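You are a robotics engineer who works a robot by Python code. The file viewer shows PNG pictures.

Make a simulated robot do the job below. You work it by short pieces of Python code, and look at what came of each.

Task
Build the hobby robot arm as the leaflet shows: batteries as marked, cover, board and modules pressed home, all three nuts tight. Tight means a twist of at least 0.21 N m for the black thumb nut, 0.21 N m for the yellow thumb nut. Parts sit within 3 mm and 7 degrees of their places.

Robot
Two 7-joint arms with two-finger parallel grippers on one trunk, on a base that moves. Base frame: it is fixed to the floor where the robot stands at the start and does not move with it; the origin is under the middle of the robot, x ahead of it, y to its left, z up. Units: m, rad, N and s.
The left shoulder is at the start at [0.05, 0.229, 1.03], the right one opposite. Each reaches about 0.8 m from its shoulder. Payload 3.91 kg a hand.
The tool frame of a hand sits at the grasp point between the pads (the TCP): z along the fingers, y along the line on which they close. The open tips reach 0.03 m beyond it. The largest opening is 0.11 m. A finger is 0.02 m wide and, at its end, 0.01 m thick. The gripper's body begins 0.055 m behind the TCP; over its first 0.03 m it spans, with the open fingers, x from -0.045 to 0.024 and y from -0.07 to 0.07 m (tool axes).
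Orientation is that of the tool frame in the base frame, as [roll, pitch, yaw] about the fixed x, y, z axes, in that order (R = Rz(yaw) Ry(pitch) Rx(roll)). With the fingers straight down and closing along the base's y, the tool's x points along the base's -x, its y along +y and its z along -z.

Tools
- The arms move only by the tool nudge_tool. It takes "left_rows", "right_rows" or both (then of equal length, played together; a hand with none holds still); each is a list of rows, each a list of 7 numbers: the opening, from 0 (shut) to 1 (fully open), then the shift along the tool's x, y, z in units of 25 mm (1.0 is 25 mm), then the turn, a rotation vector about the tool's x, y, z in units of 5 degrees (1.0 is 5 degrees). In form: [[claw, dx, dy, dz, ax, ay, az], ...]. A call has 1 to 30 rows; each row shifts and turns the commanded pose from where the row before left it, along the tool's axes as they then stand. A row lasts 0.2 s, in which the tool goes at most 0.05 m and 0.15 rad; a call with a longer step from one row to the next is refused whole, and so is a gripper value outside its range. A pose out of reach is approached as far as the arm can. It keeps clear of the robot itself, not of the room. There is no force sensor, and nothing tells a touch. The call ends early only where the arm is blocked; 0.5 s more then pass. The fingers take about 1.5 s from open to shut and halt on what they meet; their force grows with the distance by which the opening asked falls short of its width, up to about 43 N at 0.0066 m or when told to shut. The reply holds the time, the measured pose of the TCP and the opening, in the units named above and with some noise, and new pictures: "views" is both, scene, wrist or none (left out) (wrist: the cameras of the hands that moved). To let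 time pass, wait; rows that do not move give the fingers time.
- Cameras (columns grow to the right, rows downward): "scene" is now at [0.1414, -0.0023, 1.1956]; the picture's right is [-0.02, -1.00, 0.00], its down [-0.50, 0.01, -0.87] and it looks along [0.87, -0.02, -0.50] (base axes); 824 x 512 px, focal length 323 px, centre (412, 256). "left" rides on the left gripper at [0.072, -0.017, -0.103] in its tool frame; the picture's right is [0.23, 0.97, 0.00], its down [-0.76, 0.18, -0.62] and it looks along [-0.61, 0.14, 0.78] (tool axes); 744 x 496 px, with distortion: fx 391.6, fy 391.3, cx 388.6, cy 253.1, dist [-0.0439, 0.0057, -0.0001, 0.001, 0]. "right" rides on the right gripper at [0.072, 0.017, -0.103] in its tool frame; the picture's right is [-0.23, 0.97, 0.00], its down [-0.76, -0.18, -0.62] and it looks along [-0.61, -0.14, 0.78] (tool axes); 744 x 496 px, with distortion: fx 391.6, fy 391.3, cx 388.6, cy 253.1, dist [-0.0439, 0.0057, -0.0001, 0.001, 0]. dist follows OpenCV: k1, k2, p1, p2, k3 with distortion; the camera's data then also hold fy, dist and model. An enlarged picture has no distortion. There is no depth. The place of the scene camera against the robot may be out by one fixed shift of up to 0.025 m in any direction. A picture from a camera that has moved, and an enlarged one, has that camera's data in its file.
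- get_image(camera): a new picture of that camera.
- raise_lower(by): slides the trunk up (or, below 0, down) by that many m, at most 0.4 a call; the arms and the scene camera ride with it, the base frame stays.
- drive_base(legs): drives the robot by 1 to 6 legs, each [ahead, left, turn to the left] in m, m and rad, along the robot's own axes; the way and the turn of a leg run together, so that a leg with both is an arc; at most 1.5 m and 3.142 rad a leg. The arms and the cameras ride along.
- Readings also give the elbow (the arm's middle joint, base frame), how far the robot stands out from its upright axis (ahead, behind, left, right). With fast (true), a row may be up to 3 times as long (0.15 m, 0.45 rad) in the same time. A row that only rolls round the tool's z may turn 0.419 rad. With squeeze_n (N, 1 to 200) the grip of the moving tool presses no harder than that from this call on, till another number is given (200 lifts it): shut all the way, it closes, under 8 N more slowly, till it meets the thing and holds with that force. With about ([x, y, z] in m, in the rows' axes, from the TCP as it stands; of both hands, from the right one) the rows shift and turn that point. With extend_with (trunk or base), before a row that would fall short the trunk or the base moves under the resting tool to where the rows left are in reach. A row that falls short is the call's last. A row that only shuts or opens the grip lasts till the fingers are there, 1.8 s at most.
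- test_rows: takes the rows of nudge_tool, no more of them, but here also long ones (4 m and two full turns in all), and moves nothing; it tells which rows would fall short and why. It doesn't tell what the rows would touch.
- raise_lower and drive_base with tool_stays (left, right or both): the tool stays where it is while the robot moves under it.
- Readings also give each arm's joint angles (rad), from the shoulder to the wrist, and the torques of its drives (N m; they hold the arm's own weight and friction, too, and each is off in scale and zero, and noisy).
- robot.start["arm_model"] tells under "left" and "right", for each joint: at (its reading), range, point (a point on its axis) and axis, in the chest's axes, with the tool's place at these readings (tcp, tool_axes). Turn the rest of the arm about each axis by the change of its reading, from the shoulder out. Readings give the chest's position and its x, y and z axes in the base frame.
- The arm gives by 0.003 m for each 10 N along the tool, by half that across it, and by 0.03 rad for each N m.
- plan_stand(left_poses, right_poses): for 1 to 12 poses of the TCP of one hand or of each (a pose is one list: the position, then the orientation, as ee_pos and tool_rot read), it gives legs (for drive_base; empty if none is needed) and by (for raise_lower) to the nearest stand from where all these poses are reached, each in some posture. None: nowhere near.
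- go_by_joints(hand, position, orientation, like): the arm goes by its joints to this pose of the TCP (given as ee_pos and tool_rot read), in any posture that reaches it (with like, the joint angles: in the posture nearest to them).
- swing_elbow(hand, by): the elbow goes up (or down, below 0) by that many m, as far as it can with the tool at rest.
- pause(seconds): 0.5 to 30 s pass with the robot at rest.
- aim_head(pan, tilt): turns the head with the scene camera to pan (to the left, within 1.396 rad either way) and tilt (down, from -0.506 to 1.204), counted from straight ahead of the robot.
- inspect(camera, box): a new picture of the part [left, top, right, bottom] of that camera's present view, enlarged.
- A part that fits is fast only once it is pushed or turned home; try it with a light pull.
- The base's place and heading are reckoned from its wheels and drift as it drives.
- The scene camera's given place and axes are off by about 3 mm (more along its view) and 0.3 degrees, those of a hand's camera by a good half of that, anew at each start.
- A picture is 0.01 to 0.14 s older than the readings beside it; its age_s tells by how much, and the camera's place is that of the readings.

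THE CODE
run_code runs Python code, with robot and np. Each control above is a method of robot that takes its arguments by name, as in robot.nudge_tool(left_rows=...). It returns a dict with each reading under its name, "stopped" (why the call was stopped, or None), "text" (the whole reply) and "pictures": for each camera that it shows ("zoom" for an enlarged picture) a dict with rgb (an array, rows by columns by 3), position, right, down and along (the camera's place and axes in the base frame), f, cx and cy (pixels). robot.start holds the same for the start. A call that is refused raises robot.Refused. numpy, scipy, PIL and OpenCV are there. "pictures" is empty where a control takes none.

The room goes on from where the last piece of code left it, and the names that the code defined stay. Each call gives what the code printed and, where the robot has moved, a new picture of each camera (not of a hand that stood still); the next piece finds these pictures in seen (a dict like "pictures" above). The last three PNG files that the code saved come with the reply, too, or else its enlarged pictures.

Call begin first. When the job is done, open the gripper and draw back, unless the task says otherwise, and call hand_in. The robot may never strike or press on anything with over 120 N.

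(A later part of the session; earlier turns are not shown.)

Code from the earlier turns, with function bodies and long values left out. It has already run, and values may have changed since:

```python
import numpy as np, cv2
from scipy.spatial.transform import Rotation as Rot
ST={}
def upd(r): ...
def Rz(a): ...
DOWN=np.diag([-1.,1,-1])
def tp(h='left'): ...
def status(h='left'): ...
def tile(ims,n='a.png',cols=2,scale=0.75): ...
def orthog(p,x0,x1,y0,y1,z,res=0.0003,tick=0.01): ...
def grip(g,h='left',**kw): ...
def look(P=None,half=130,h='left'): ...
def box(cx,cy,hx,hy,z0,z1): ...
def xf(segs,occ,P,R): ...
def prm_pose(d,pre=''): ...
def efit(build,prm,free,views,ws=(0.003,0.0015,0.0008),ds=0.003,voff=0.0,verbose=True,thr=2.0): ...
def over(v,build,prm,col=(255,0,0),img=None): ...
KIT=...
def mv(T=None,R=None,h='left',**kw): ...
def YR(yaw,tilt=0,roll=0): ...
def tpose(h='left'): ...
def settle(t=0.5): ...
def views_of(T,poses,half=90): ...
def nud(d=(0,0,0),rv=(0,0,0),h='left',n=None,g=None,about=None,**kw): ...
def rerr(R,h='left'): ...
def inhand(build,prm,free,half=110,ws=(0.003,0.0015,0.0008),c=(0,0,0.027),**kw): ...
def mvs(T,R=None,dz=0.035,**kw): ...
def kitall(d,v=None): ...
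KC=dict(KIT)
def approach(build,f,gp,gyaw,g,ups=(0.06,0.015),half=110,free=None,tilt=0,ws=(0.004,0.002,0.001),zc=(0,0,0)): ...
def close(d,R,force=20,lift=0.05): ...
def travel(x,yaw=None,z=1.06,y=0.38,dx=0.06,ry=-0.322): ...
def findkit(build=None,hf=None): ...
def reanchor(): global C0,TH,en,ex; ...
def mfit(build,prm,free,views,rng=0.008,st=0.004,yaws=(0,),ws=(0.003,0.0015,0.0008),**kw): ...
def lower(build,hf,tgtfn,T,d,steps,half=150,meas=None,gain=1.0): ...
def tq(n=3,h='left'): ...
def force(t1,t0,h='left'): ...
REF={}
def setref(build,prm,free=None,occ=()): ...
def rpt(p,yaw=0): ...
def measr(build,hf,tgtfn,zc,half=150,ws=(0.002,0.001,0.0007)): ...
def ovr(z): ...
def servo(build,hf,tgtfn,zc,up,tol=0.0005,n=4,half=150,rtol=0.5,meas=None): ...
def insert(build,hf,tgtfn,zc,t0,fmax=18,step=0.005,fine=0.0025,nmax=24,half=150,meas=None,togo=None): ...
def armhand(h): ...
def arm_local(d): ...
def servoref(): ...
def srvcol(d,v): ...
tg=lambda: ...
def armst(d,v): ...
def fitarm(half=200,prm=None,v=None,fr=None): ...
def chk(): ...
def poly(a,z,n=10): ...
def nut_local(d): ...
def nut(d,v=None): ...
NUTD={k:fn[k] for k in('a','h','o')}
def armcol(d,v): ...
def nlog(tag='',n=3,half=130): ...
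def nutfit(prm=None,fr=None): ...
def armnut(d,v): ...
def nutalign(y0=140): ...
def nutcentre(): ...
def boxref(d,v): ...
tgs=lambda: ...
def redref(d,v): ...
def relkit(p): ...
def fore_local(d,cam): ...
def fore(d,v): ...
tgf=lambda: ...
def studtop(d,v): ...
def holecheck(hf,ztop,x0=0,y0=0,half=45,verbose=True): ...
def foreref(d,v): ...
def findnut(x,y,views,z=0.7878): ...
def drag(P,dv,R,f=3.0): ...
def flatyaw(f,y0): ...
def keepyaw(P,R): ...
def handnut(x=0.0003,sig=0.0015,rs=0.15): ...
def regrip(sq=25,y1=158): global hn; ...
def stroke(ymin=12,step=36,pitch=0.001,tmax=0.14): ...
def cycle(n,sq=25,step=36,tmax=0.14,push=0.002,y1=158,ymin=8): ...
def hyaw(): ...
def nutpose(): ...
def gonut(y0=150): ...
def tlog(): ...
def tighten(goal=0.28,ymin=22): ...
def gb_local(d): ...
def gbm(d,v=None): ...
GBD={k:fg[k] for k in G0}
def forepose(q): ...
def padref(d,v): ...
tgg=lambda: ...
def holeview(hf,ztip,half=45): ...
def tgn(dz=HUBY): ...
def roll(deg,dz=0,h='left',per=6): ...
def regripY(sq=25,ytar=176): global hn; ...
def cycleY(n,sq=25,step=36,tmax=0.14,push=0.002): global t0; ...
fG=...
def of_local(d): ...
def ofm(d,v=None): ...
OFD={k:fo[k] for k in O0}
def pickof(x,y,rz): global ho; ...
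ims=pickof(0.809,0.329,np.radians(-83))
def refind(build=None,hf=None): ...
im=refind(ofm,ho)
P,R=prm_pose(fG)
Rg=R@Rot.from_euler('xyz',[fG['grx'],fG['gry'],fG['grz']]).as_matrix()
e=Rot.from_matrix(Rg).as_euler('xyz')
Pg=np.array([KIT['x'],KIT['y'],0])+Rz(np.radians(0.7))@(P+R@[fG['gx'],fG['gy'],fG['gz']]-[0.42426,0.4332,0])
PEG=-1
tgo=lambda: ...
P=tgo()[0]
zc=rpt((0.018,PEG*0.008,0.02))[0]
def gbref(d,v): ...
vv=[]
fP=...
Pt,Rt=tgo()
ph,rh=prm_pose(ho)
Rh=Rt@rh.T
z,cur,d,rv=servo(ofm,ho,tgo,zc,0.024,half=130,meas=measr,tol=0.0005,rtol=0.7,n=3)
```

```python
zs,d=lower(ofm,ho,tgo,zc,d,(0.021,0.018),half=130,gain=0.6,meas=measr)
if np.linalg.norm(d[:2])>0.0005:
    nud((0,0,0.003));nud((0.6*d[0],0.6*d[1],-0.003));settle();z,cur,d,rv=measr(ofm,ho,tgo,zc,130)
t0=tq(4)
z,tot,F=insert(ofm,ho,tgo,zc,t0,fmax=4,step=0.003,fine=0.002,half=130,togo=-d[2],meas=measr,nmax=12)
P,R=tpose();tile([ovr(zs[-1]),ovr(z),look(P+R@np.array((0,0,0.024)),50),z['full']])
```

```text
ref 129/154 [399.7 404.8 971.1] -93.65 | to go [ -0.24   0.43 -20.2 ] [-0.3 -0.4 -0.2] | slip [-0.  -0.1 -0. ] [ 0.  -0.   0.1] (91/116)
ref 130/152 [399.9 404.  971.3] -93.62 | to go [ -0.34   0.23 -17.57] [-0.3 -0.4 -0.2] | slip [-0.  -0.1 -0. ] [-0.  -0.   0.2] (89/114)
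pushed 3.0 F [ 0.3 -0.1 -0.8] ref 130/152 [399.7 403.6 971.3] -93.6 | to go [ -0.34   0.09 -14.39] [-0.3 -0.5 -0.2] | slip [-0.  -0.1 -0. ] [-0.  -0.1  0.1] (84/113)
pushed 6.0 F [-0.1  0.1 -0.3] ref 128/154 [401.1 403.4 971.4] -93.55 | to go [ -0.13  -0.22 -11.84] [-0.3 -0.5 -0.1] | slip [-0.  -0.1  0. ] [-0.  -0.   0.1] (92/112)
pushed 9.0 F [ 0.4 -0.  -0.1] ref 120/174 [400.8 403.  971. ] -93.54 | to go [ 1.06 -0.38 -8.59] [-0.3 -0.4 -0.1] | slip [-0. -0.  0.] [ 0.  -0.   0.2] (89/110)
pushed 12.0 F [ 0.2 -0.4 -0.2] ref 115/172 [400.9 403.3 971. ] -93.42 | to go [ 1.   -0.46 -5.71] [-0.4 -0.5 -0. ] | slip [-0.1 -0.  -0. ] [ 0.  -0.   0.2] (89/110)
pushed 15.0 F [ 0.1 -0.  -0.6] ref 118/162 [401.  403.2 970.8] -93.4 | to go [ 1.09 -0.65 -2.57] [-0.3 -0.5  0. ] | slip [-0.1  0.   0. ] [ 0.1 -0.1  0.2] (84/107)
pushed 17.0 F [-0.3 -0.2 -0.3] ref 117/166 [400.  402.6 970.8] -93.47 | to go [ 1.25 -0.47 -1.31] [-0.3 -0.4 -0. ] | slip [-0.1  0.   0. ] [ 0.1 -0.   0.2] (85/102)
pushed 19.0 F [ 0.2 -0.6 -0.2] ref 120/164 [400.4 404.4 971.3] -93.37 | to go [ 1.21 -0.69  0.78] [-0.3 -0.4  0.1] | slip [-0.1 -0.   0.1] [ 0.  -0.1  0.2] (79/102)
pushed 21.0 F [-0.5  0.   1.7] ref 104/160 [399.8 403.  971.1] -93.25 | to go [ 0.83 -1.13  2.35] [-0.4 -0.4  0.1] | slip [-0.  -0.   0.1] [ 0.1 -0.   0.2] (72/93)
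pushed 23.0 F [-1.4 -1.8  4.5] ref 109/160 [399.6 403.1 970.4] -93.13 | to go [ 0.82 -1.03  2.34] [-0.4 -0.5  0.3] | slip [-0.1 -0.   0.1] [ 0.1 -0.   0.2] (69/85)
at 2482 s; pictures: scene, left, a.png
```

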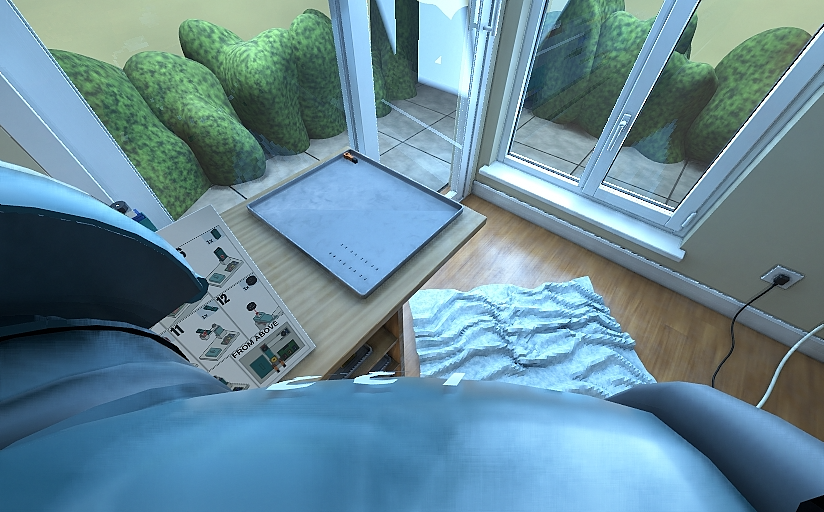

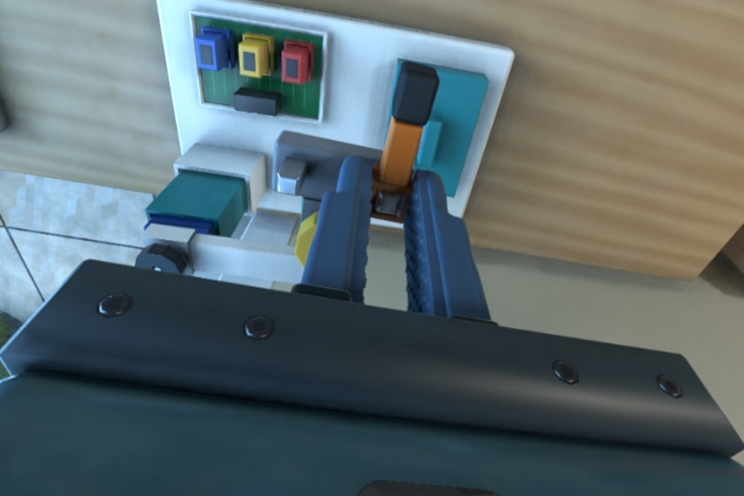

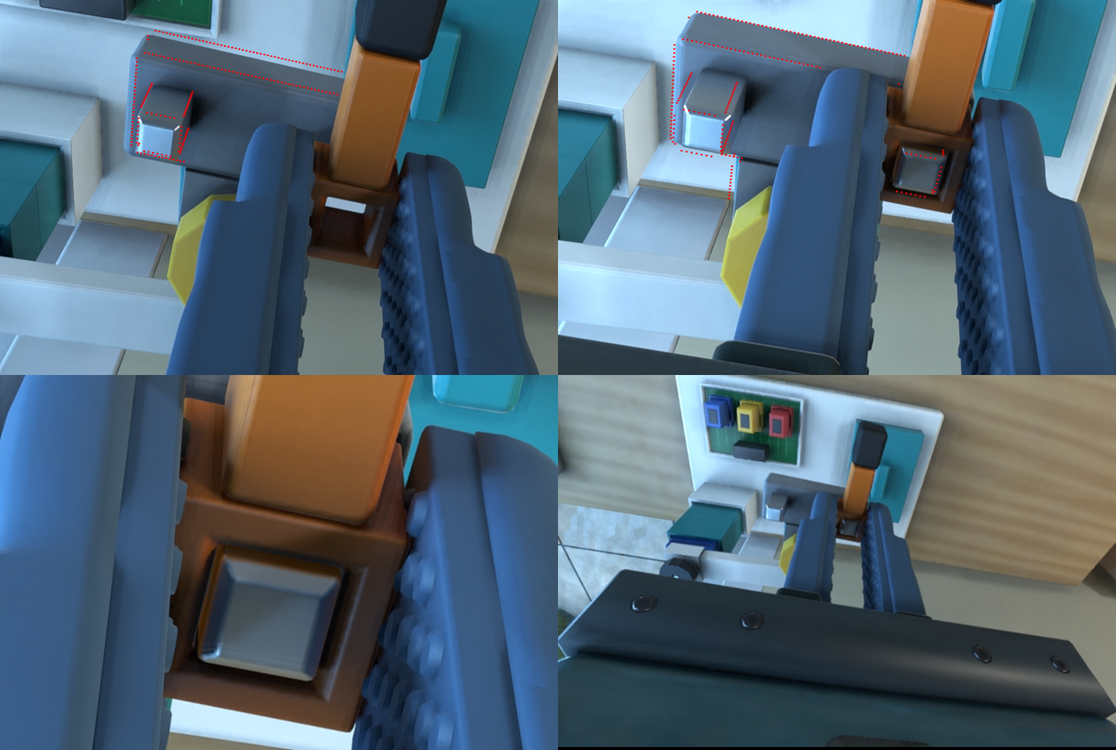

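```python
nud((0,0,0.004));print(force(tq(2),t0));grip(0.2);settle();nud((0,0,0.035),n=3);grip(0.7)
zo=rpt((0.03,0,0.018))[0]
vs=views_of(zo,[((0.40,0.385,1.075),YR(88)),((0.42,0.385,1.06),YR(160)),((0.36,0.385,1.06),YR(10))],half=170)
frO=dict(x=0.002,y=0.002,z=0.002,rz=0.02,rx=0.015,ry=0.02,nz=0.0005,nrz=0.02,Ax=0.0004,Ay=0.0004,Az=0.001,Ary=0.03,Arz=0.03)
fO=efit(gbref,dict(REF['prm'],y=0.404,z=0.9705,Ax=0,Ay=0,Az=GBD['bh']+0.0005,Ary=0.02,Arz=0),frO,vs,ws=(0.003,0.002,0.001,0.0006),ds=0.0015,voff=0.0007)
status();tile([over(w,gbref,fO) for w in fO['_views']]+[vs[0]['full']])
```

```text
[-0.4237 -0.2856 -0.6621]
fit 1200/1446 med 0.13 | x=399.24(0.41) y=404.76(0.40) z=970.90(0.46) rz=-93.11(0.10) rx=1.04(0.18) ry=0.98(0.18) nz=16.64(0.15) nrz=123.59(0.49) Ax=-0.32(0.08) Ay=0.12(0.08) Az=13.00(0.19) Ary=2.15(0.38) Arz=0.16(0.19)
left T [0.3598 0.3847 1.0613] yaw 9.93 z [ 0.0005  0.0027 -1.    ] open 0.0774 q [1.004, 2.238, -1.431, 1.496, 1.946, -1.292, -0.794] clear (array([0.275, 0.238, 0.179]), array([0.212, 0.134, 1.327])) chest 1.2301
at 2496 s; pictures: scene, left, a.png
```

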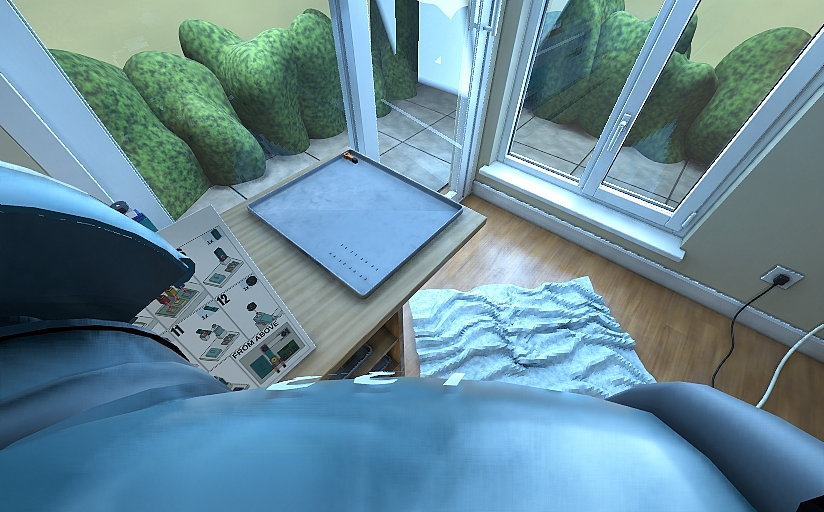

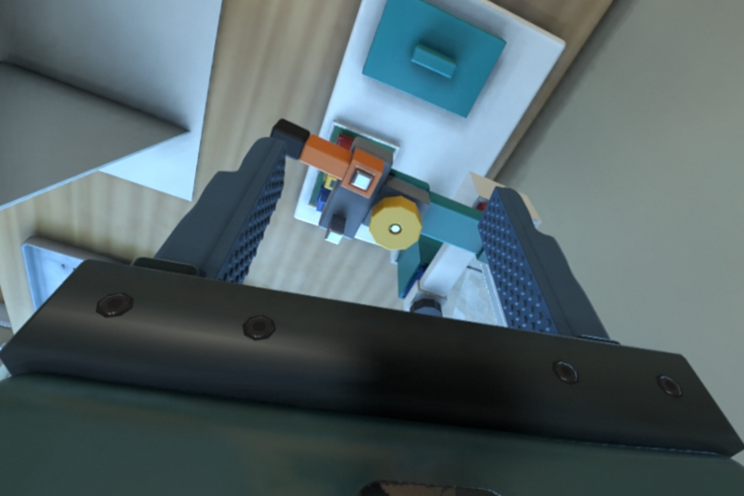

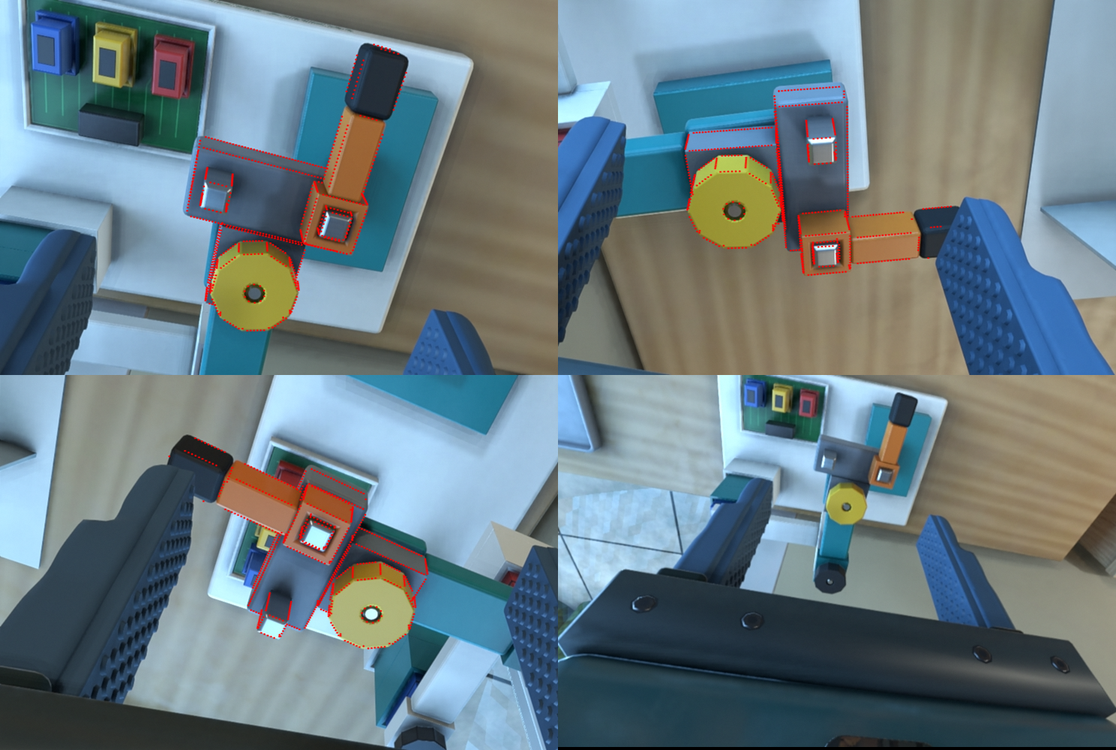

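```python
KC['extra']=KC['extra']+[box(KIT['sx']-0.112,KIT['sy']-0.125,0.032,0.03,0.175,0.20)]
mvs((0.38,0.40,1.085),YR(50));mvs((0.49,0.40,1.085),YR(90));grip(0.5);im=refind()
travel(0.88,yaw=90,z=1.085,y=0.40)
O2=np.array([1.060,0.448,0.795])
mvs((1.03,0.41,0.98),YR(90));upd(robot.raise_lower(by=-0.07,tool_stays='left'));status()
vs=views_of(O2,[((1.055,0.44,0.90),YR(90)),((1.04,0.435,0.875),YR(50))],half=130)
f2=mfit(ofm,dict(OFD,x=1.06,y=0.466,z=0.785,rz=np.radians(-95)),dict(x=0.002,y=0.002,z=0.001,rz=0.08),vs,rng=0.008,st=0.004,yaws=(-0.2,0,0.2),ds=0.001)
status();tile([over(vs[0],ofm,f2),over(vs[1],ofm,f2),orthog(vs[0],1.01,1.11,0.395,0.505,0.797,0.00022),orthog(vs[1],1.01,1.11,0.395,0.505,0.797,0.00022)],scale=0.9)
```

```text
fit 220/284 med 0.19 | x=423.35(0.05) y=433.22(0.07) z=805.19(0.29) rz=0.98(0.05)
score 0.92
fit 234/284 med 0.12 | x=423.36(0.05) y=433.20(0.07) z=805.39(0.27) rz=0.97(0.05)
robot at [ 0.4045 -0.3235  0.    ] 0.19822371862717925
travel q [0.653, 2.068, -1.066, 1.389, 2.032, -1.323, 0.749]
drive None dt 3.1 [ 0.8678 -0.3198  0.    ] 0.19022371862717924
left T [1.0308 0.4103 0.9807] yaw 89.66 z [ 0.0016 -0.001  -1.    ] open 0.0556 q [0.586, 1.735, -0.763, 1.225, 1.759, -1.459, 0.909] clear (array([0.257, 0.257, 0.481]), array([0.805, 0.212, 1.202])) chest 1.163
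score 0.91
fit 365/444 med 0.11 | x=1056.12(0.05) y=472.39(0.11) z=782.36(0.18) rz=-93.31(0.13)
left T [1.0387 0.4371 0.8767] yaw 49.78 z [ 0.0049 -0.0028 -1.    ] open 0.0556 q [0.471, 1.506, -0.733, 0.981, 1.674, -1.321, 0.105] clear (array([0.261, 0.261, 0.499]), array([0.841, 0.22 , 1.14 ])) chest 1.163
at 2514 s; pictures: scene, right, left, a.png
```

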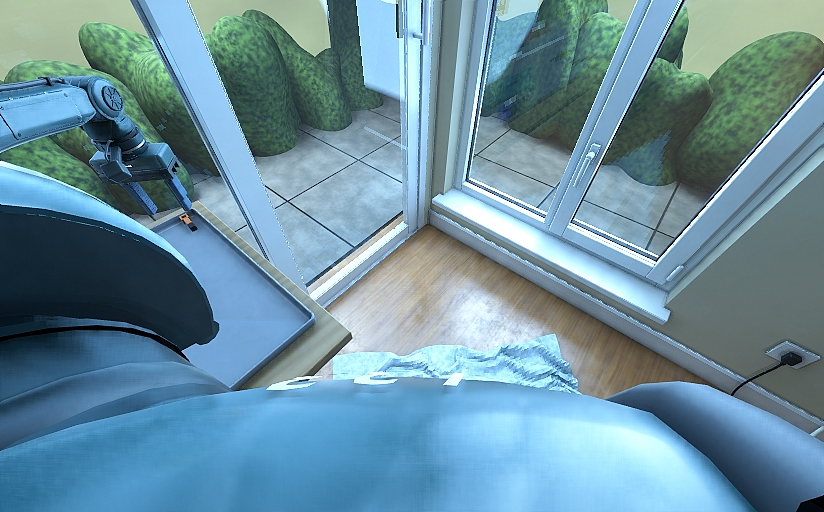

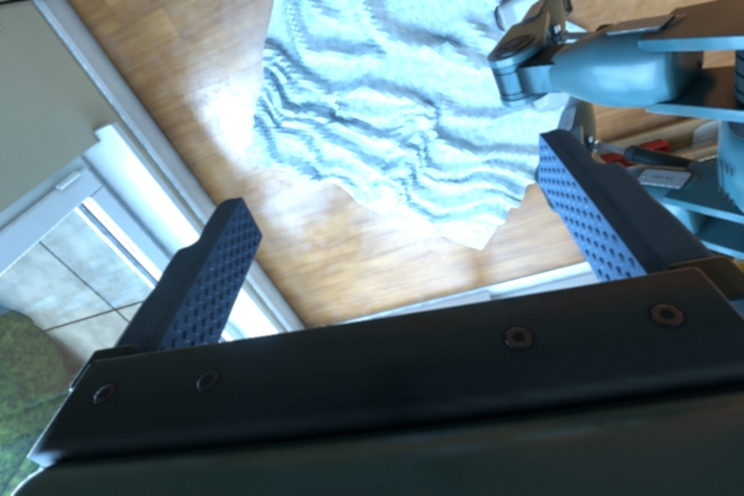

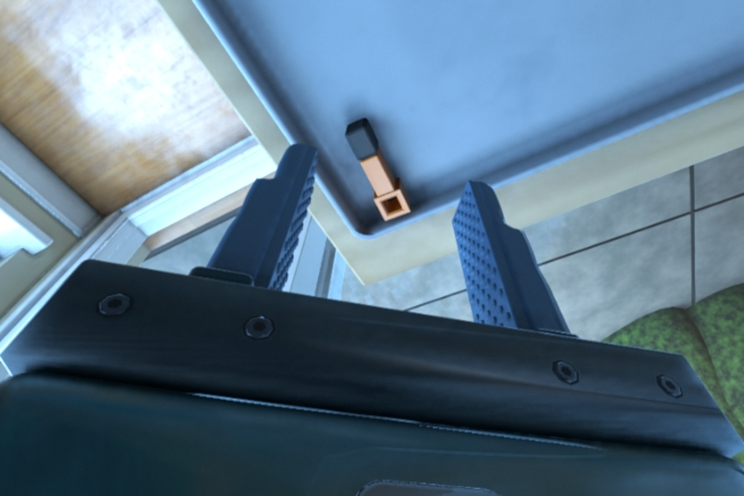

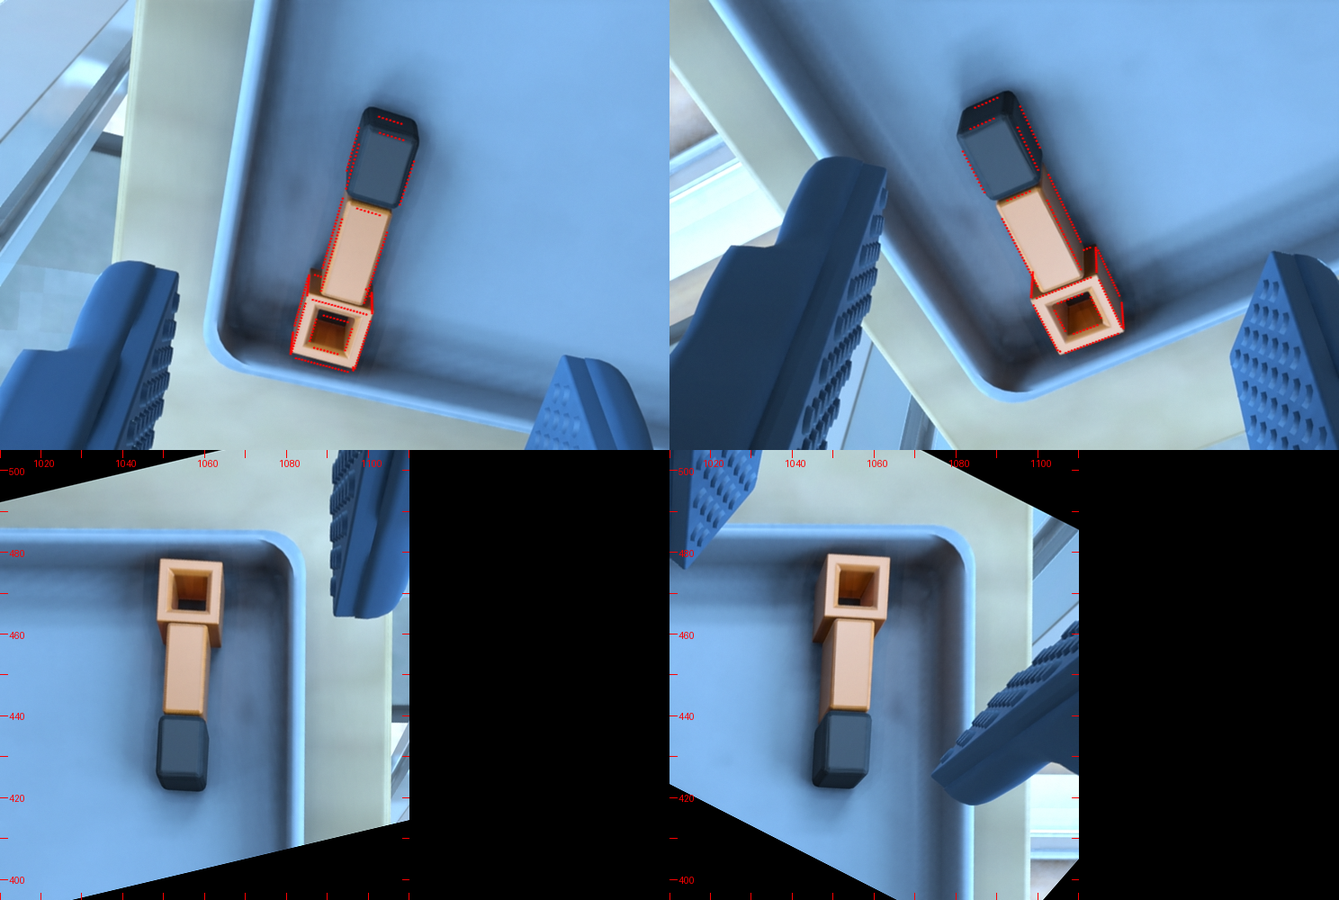

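```python
f0=dict({k:v for k,v in f2.items() if not k.startswith('_')},z=0.7845,y=0.4715,x=1.0558)
f,d,R,ims=approach(ofm,f0,(0.039,0,0.0345),180,0.185,ups=(0.04,0.018),half=110,zc=(0.025,0,0.008),ws=(0.003,0.0015,0.0008))
print(d);status();assert np.linalg.norm(d[:2])<0.003
t0=tq(2);nud(d,rerr(R),n=3);print(force(tq(2),t0));zdown=tp()[2]
grip(0.0,squeeze_n=25);settle();print(ST['left_opening']);nud((-0.002,-0.004,0.025),n=3);settle();ims.append(look())
nud((-0.07,-0.075,0),n=5);settle();nud((0,0,zdown+0.0005-tp()[2]),n=3);settle();print(force(tq(2),t0),tp());Pd=tp()
grip(0.25);nud((0,0,0.05),n=3);settle();ims.append(look());status()
tile(ims)
```

```text
fit 34/38 med 0.04 | x=1055.85(0.18) y=470.90(0.54) z=784.38(0.82) rz=-93.23(0.39)
fit 40/42 med 0.04 | x=1055.74(0.19) y=471.48(0.57) z=784.58(0.76) rz=-93.23(0.40)
[-0.0005  0.0001 -0.0183]
left T [1.0543 0.4323 0.8382] yaw 86.79 z [-0.0044  0.0033 -1.    ] open 0.0205 q [0.487, 1.396, -0.724, 0.913, 1.583, -1.295, 0.761] clear (array([0.27 , 0.27 , 0.512]), array([0.858, 0.218, 1.111])) chest 1.163
[ 0.4053 -0.0156 -0.4337]
0.011
[ 2.7285 -2.2843  1.5214] [0.9813 0.3537 0.8227]
left T [0.9806 0.3541 0.8736] yaw 86.68 z [-0.      0.01   -0.9999] open 0.0279 q [0.276, 1.929, -1.056, 1.557, 2.032, -0.864, 0.894] clear (array([0.286, 0.286, 0.414]), array([0.801, 0.201, 1.252])) chest 1.16
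at 2532 s; pictures: scene, left, a.png
```

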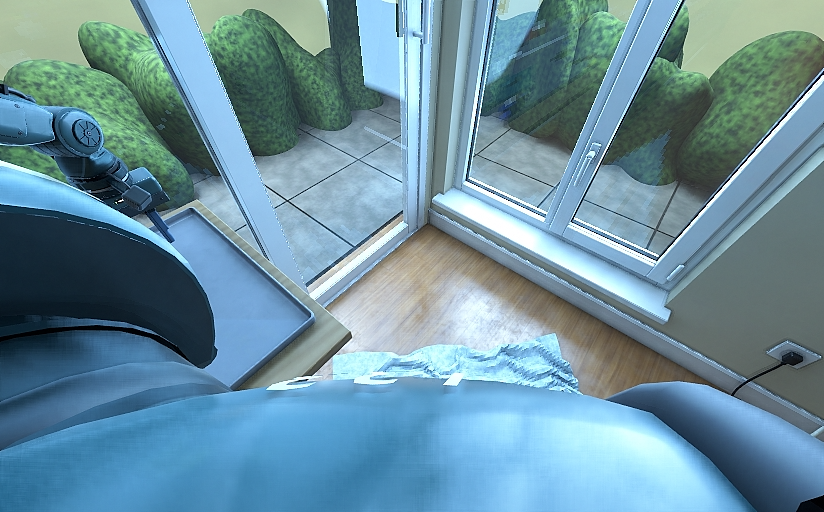

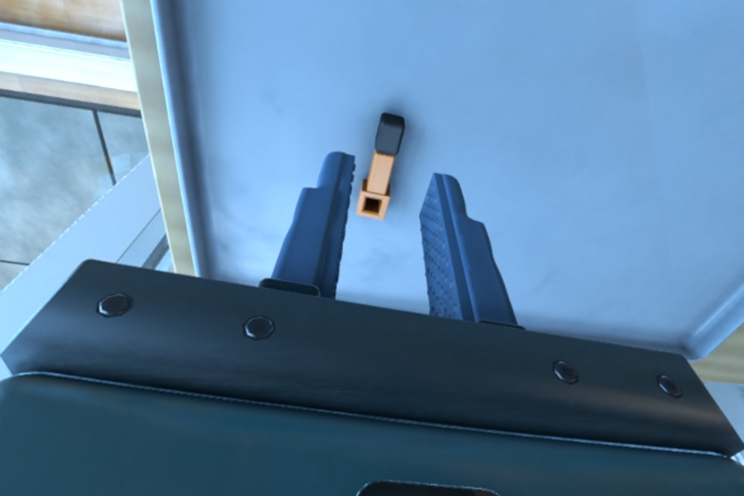

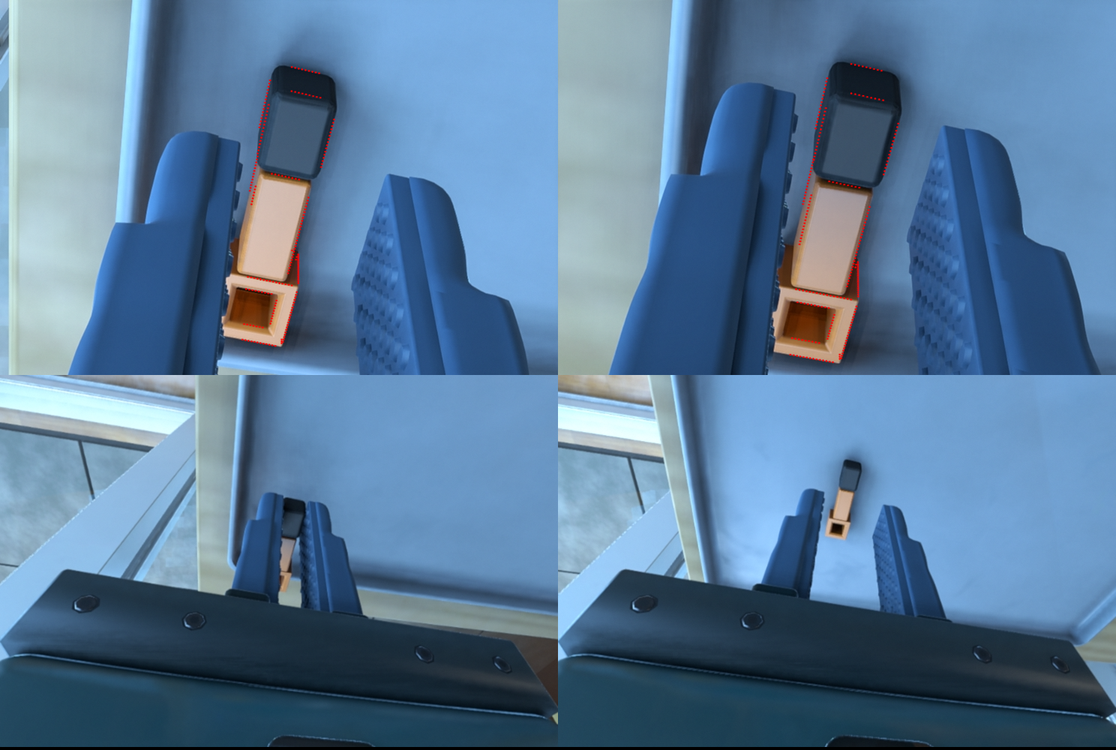

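```python
mv((0.982,0.385,0.875),YR(87));settle()
ims=pickof(0.9835,0.3927,np.radians(-93.2))
mvs((0.97,0.39,0.97),YR(90));upd(robot.raise_lower(by=float(1.228-ST['chest position'][2]),tool_stays='left'));status();tile(ims)
```

```text
score 1.0
fit 194/224 med 0.06 | x=983.09(0.06) y=392.04(0.22) z=785.13(0.53) rz=-93.61(0.17)
fit 54/63 med 0.06 | x=983.21(0.12) y=392.85(0.38) z=785.13(0.83) rz=-93.65(0.33)
fit 58/60 med 0.06 | x=983.27(0.11) y=391.46(0.42) z=784.83(0.79) rz=-93.66(0.35)
[-0.0007 -0.0004 -0.0182]
left T [0.9839 0.39   0.8353] yaw 86.11 z [-0.001   0.0081 -1.    ] open 0.0242 q [0.267, 1.761, -1.025, 1.319, 2.011, -0.915, 0.785] clear (array([0.265, 0.265, 0.432]), array([0.814, 0.214, 1.203])) chest 1.16
opening 0.0148 0.0148 [0.9841 0.3897 0.8683]
fit 128/131 med 0.05 | x=2.04(0.33) y=-0.09(0.14) z=-33.46(0.48) rz=-180.25(0.28) rx=-0.18(0.42) ry=0.07(0.73)
left T [0.9687 0.391  0.9687] yaw 90.0 z [ 0.0036  0.002  -1.    ] open 0.0148 q [0.339, 1.93, -1.058, 1.412, 2.1, -0.991, 0.808] clear (array([0.327, 0.327, 0.416]), array([0.794, 0.199, 1.315])) chest 1.2241
at 2543 s; pictures: scene, right, left, a.png
```

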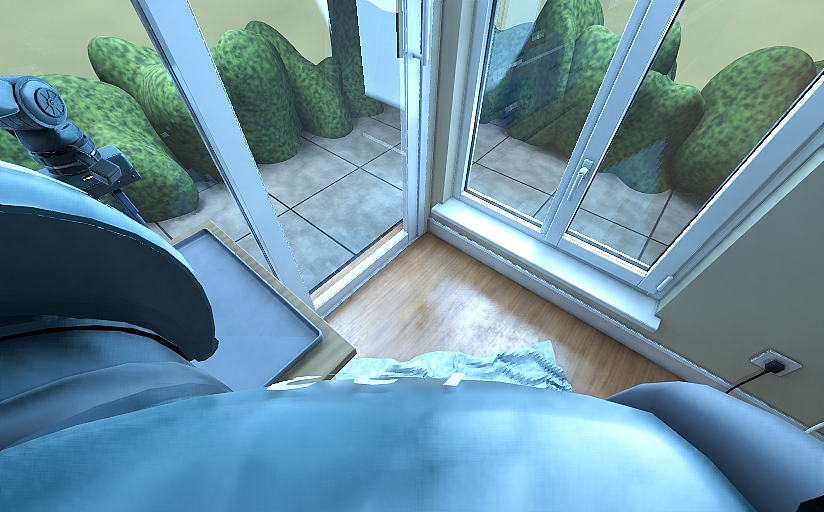

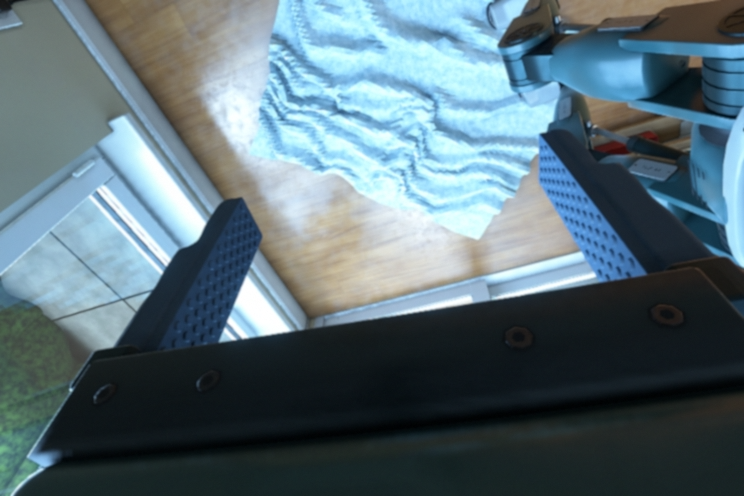

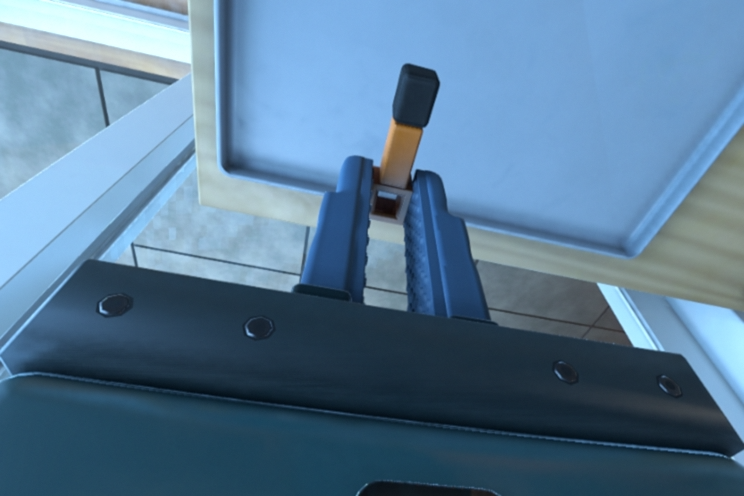

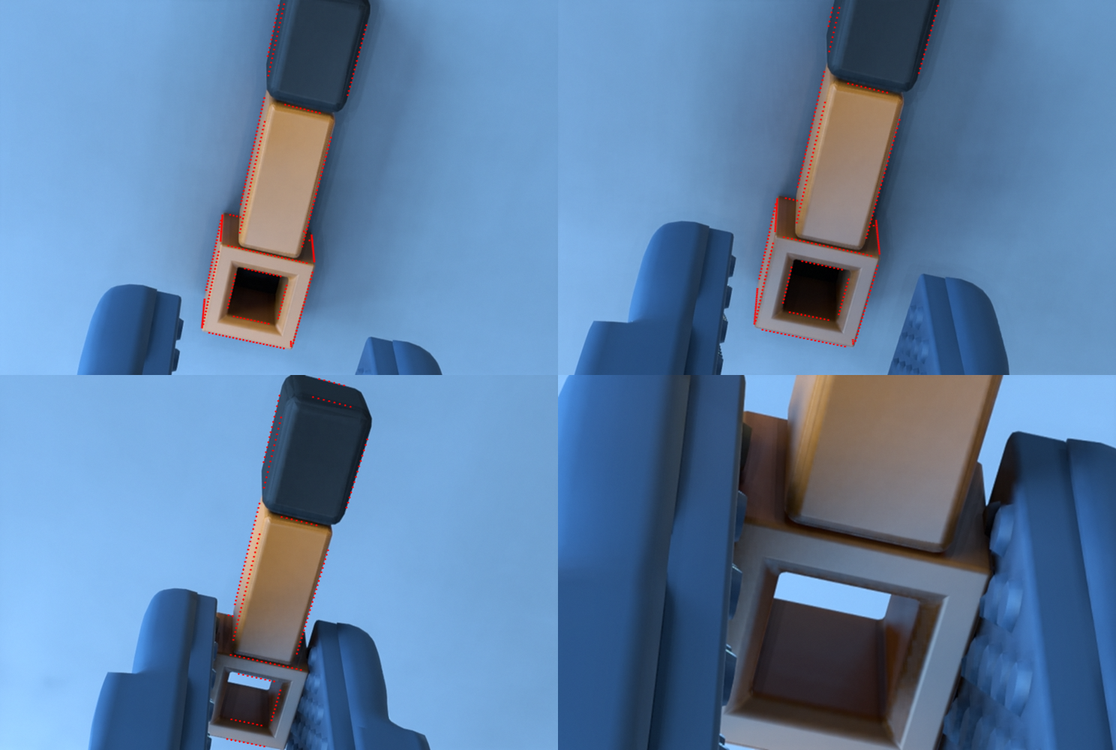

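```python
travel(0.40,yaw=90,z=1.09,y=0.40)
mvs((0.49,0.40,1.085));im=refind(ofm,ho)
setref(gbref,{k:v_ for k,v_ in fO.items() if not k.startswith('_')},free=dict(x=0.002,y=0.002,z=0.001,rz=0.01,rx=0.003,ry=0.003))
PEG=1
P=tgo()[0];zc=rpt((0.035,0.0,0.02))[0];vv=[]
for T in[(P[0]+0.04,P[1]+0.005,1.07),(P[0]-0.065,P[1]+0.015,1.07)]:
    mvs(T,YR(86));settle();z=measr(ofm,ho,tgo,zc,140,ws=(0.003,0.002,0.001,0.0007))[0];vv.append(z)
fP=efit(gbref,REF['prm'],dict(x=0.002,y=0.002,z=0.002,rz=0.02,rx=0.01,ry=0.01,nz=0.001,nrz=0.05,Ary=0.01,Arz=0.01),vv,voff=0.0006,ws=(0.002,0.001,0.0006),ds=0.0015)
REF['prm'].update({k:fP[k] for k in REF['prm']})
Pt,Rt=tgo();ph,rh=prm_pose(ho);Rh=Rt@rh.T
mvs(Pt-Rh@ph+[0,0,0.045],Rh@DOWN.T);settle()
z,cur,d,rv=servo(ofm,ho,tgo,zc,0.024,half=140,meas=measr,tol=0.0005,rtol=0.7,n=3)
status();tile([over(w,gbref,fP) for w in fP['_views']]+[ovr(z),im])
```

```text
travel q [0.464, 2.142, -1.04, 1.395, 2.192, -1.237, 0.677]
drive None dt 2.9 [ 0.4036 -0.329   0.    ] 0.21122371862717926
fit 185/235 med 0.18 | x=420.15(0.06) y=430.58(0.07) z=804.29(0.29) rz=1.02(0.05)
score 0.91
fit 201/235 med 0.13 | x=420.14(0.06) y=430.55(0.07) z=804.39(0.27) rz=1.01(0.05)
robot at [ 0.4055 -0.3258  0.    ] 0.2088501030437171
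ref 508/642 [400.5 403.8 971. ] -93.18 | to go [-40.32  -8.89 -53.28] [ 0.9 -1.6  0.9] | slip [ 0.  -0.  -0.2] [-0.1  0.   0.2] (98/125)
ref 542/693 [399.7 403.9 970.8] -93.19 | to go [ 64.98 -16.95 -52.63] [ 0.5 -1.3  1.1] | slip [-0.  -0.1 -0.2] [-0.1  0.   0.2] (83/104)
fit 835/902 med 0.10 | x=400.09(0.42) y=403.91(0.43) z=970.63(0.49) rz=-93.15(0.09) rx=1.57(0.18) ry=0.46(0.20) nz=16.67(0.16) nrz=122.78(0.55) Ary=2.32(0.33) Arz=0.18(0.18)
ref 238/304 [399.9 404.3 970.8] -93.03 | to go [ -0.12  -0.06 -46.57] [0.1 0.1 0.2] | slip [ 0.  -0.1 -0.2] [0.  0.  0.1] (102/126)
ref 225/296 [399.7 404.1 970.8] -92.99 | to go [ -0.42  -0.64 -23.9 ] [-0.   0.   0.3] | slip [ 0.  -0.1 -0.1] [0.  0.  0.1] (105/128)
ref 222/291 [399.6 403.9 970.7] -92.95 | to go [ -0.13   0.54 -23.22] [-0.1  0.   0.4] | slip [ 0.  -0.1 -0.1] [0.  0.  0.1] (104/126)
left T [0.4148 0.3738 1.0412] yaw 87.0 z [ 0.0318  0.0033 -0.9995] open 0.0148 q [0.628, 2.201, -1.326, 1.539, 2.192, -1.051, 0.553] clear (array([0.297, 0.235, 0.168]), array([0.265, 0.144, 1.365])) chest 1.2266
at 2559 s; pictures: scene, right, left, a.png
```

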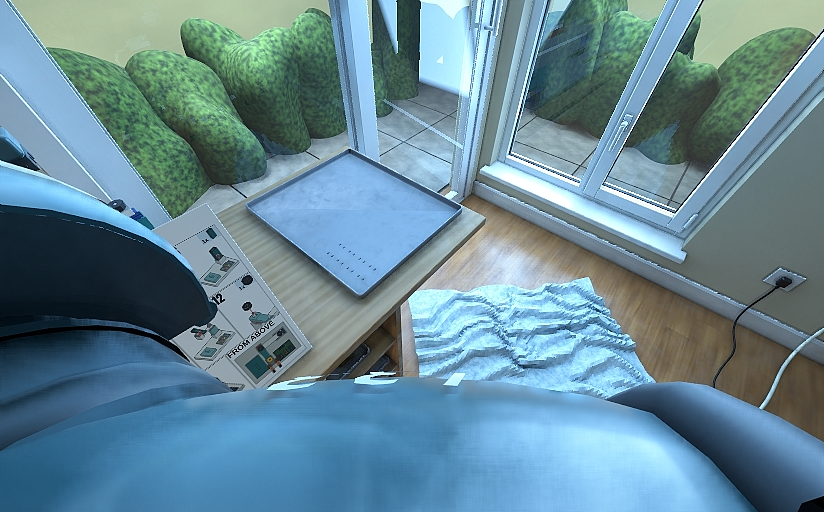

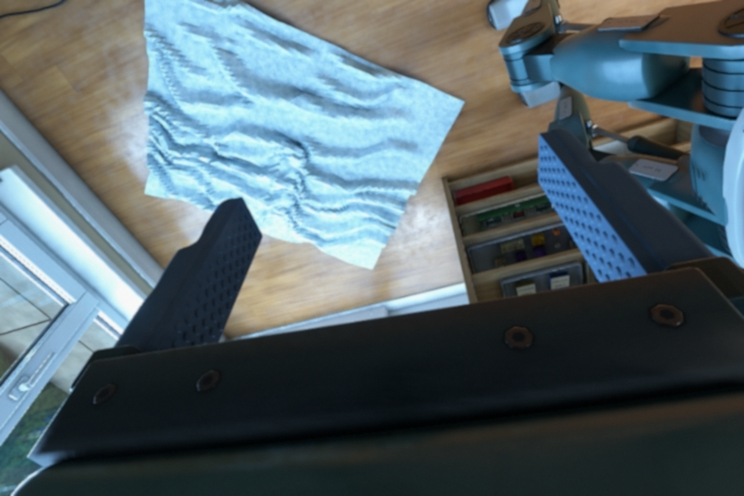

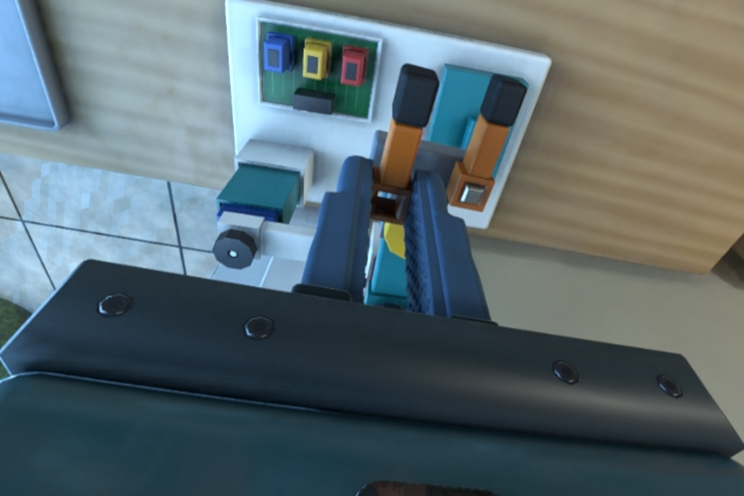

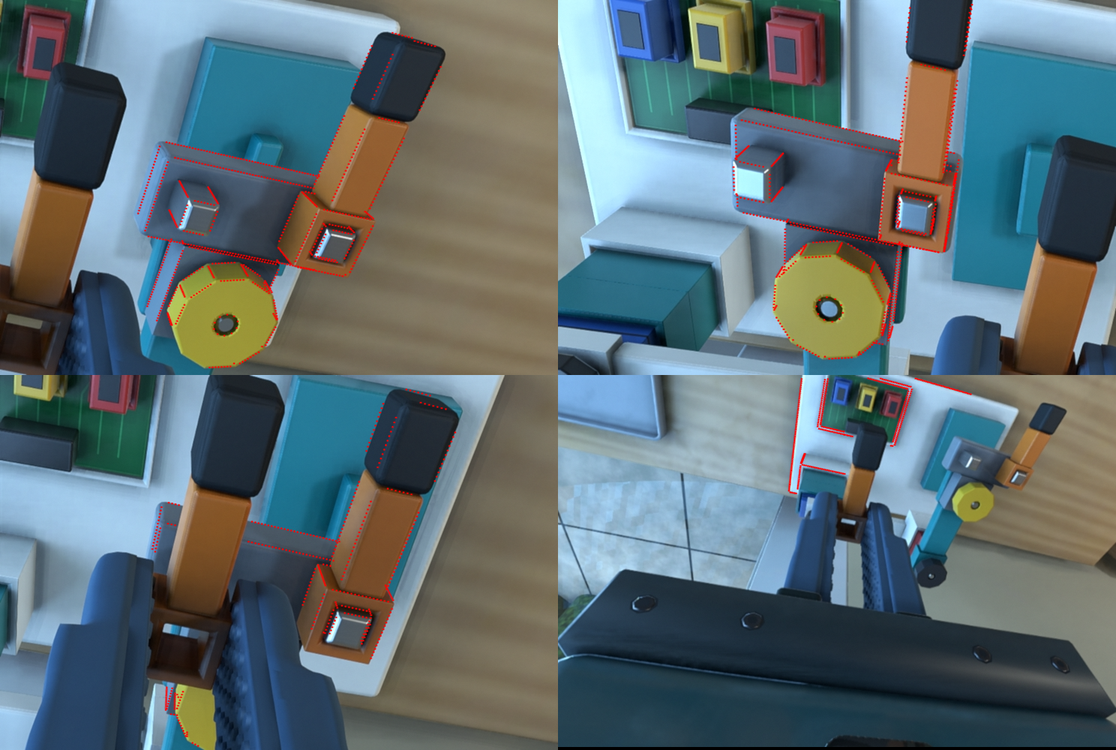

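```python
zs,d=lower(ofm,ho,tgo,zc,d,(0.0205,0.018),half=140,gain=0.5,meas=measr)
if np.linalg.norm(d[:2])>0.0005:
    nud((0,0,0.003));nud((0.6*d[0],0.6*d[1],-0.003));settle();z,cur,d,rv=measr(ofm,ho,tgo,zc,140)
t0=tq(4)
z,tot,F=insert(ofm,ho,tgo,zc,t0,fmax=3.5,step=0.003,fine=0.002,half=140,togo=-d[2],meas=measr,nmax=12)
P,R=tpose();tile([ovr(zs[-1]),ovr(z),look(P+R@np.array((0,0,0.024)),50),z['full']])
```

```text
ref 223/283 [399.8 403.3 970.9] -92.89 | to go [  0.17   0.29 -20.87] [-0.1  0.   0.4] | slip [ 0.  -0.1 -0.1] [0.1 0.  0.1] (102/126)
ref 234/288 [399.3 403.6 970.7] -92.85 | to go [  0.57  -0.79 -17.4 ] [-0.1  0.   0.4] | slip [-0.  -0.1 -0.1] [0.  0.  0.1] (100/124)
ref 226/288 [399.  404.1 971.3] -92.88 | to go [ -0.11   0.04 -17.79] [-0.2  0.   0.4] | slip [ 0.  -0.1 -0.1] [-0.   0.   0.1] (102/124)
pushed 3.0 F [ 0.4 -0.1 -0.8] ref 240/295 [399.4 402.9 970.8] -92.87 | to go [ -0.12   0.07 -14.8 ] [-0.2 -0.   0.4] | slip [ 0.1 -0.1 -0.1] [-0.   0.   0.1] (98/121)
pushed 6.0 F [-0.  -0.4 -0.3] ref 251/299 [400.1 403.  970.1] -92.76 | to go [  0.3   -0.21 -11.63] [-0.2 -0.   0.6] | slip [ 0.1 -0.1 -0.1] [-0.   0.1  0.2] (101/122)
pushed 9.0 F [ 0.2 -0.2  0.2] ref 244/294 [399.5 404.3 970.8] -92.93 | to go [ 0.07  0.03 -9.39] [-0.2  0.   0.4] | slip [ 0.1 -0.1 -0.1] [-0.   0.1  0.2] (95/120)
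pushed 12.0 F [ 0.3  0.1 -0.8] ref 235/282 [400.6 403.5 970.3] -92.7 | to go [ 0.25 -0.25 -5.41] [-0.2 -0.   0.6] | slip [ 0.1 -0.  -0.1] [-0.   0.   0.2] (98/120)
pushed 15.0 F [ 0.3  0.4 -1.2] ref 238/280 [400.1 403.8 970.9] -92.75 | to go [ 0.23 -0.16 -2.83] [-0.3 -0.   0.6] | slip [ 0.1 -0.1 -0.1] [-0.   0.   0.2] (94/118)
pushed 17.0 F [ 0.3  0.2 -0.9] ref 253/292 [400.7 404.2 970.7] -92.75 | to go [ 0.24 -0.31 -0.65] [-0.2  0.   0.6] | slip [ 0.1 -0.1 -0.1] [-0.1  0.   0.2] (84/99)
pushed 19.0 F [-0.1 -0.4  1.1] ref 252/290 [399.7 403.1 970. ] -92.6 | to go [ 0.27 -0.33  0.53] [-0.2 -0.   0.7] | slip [ 0.  -0.  -0.1] [-0.   0.   0.3] (88/109)
pushed 21.0 F [-0.4 -1.1  2.2] ref 239/290 [400.3 402.6 968.6] -92.36 | to go [ 0.34 -0.32  0.77] [ 0. -0.  1.] | slip [ 0.1 -0.1 -0.1] [-0.1  0.   0.2] (78/94)
pushed 23.0 F [-1.3 -2.   3.6] ref 241/290 [399.8 403.7 968.5] -92.05 | to go [ 0.11 -0.03  0.16] [ 0.  -0.2  1.2] | slip [ 0.1 -0.1 -0.1] [-0.1  0.   0.2] (80/96)
at 2578 s; pictures: scene, left, a.png
```

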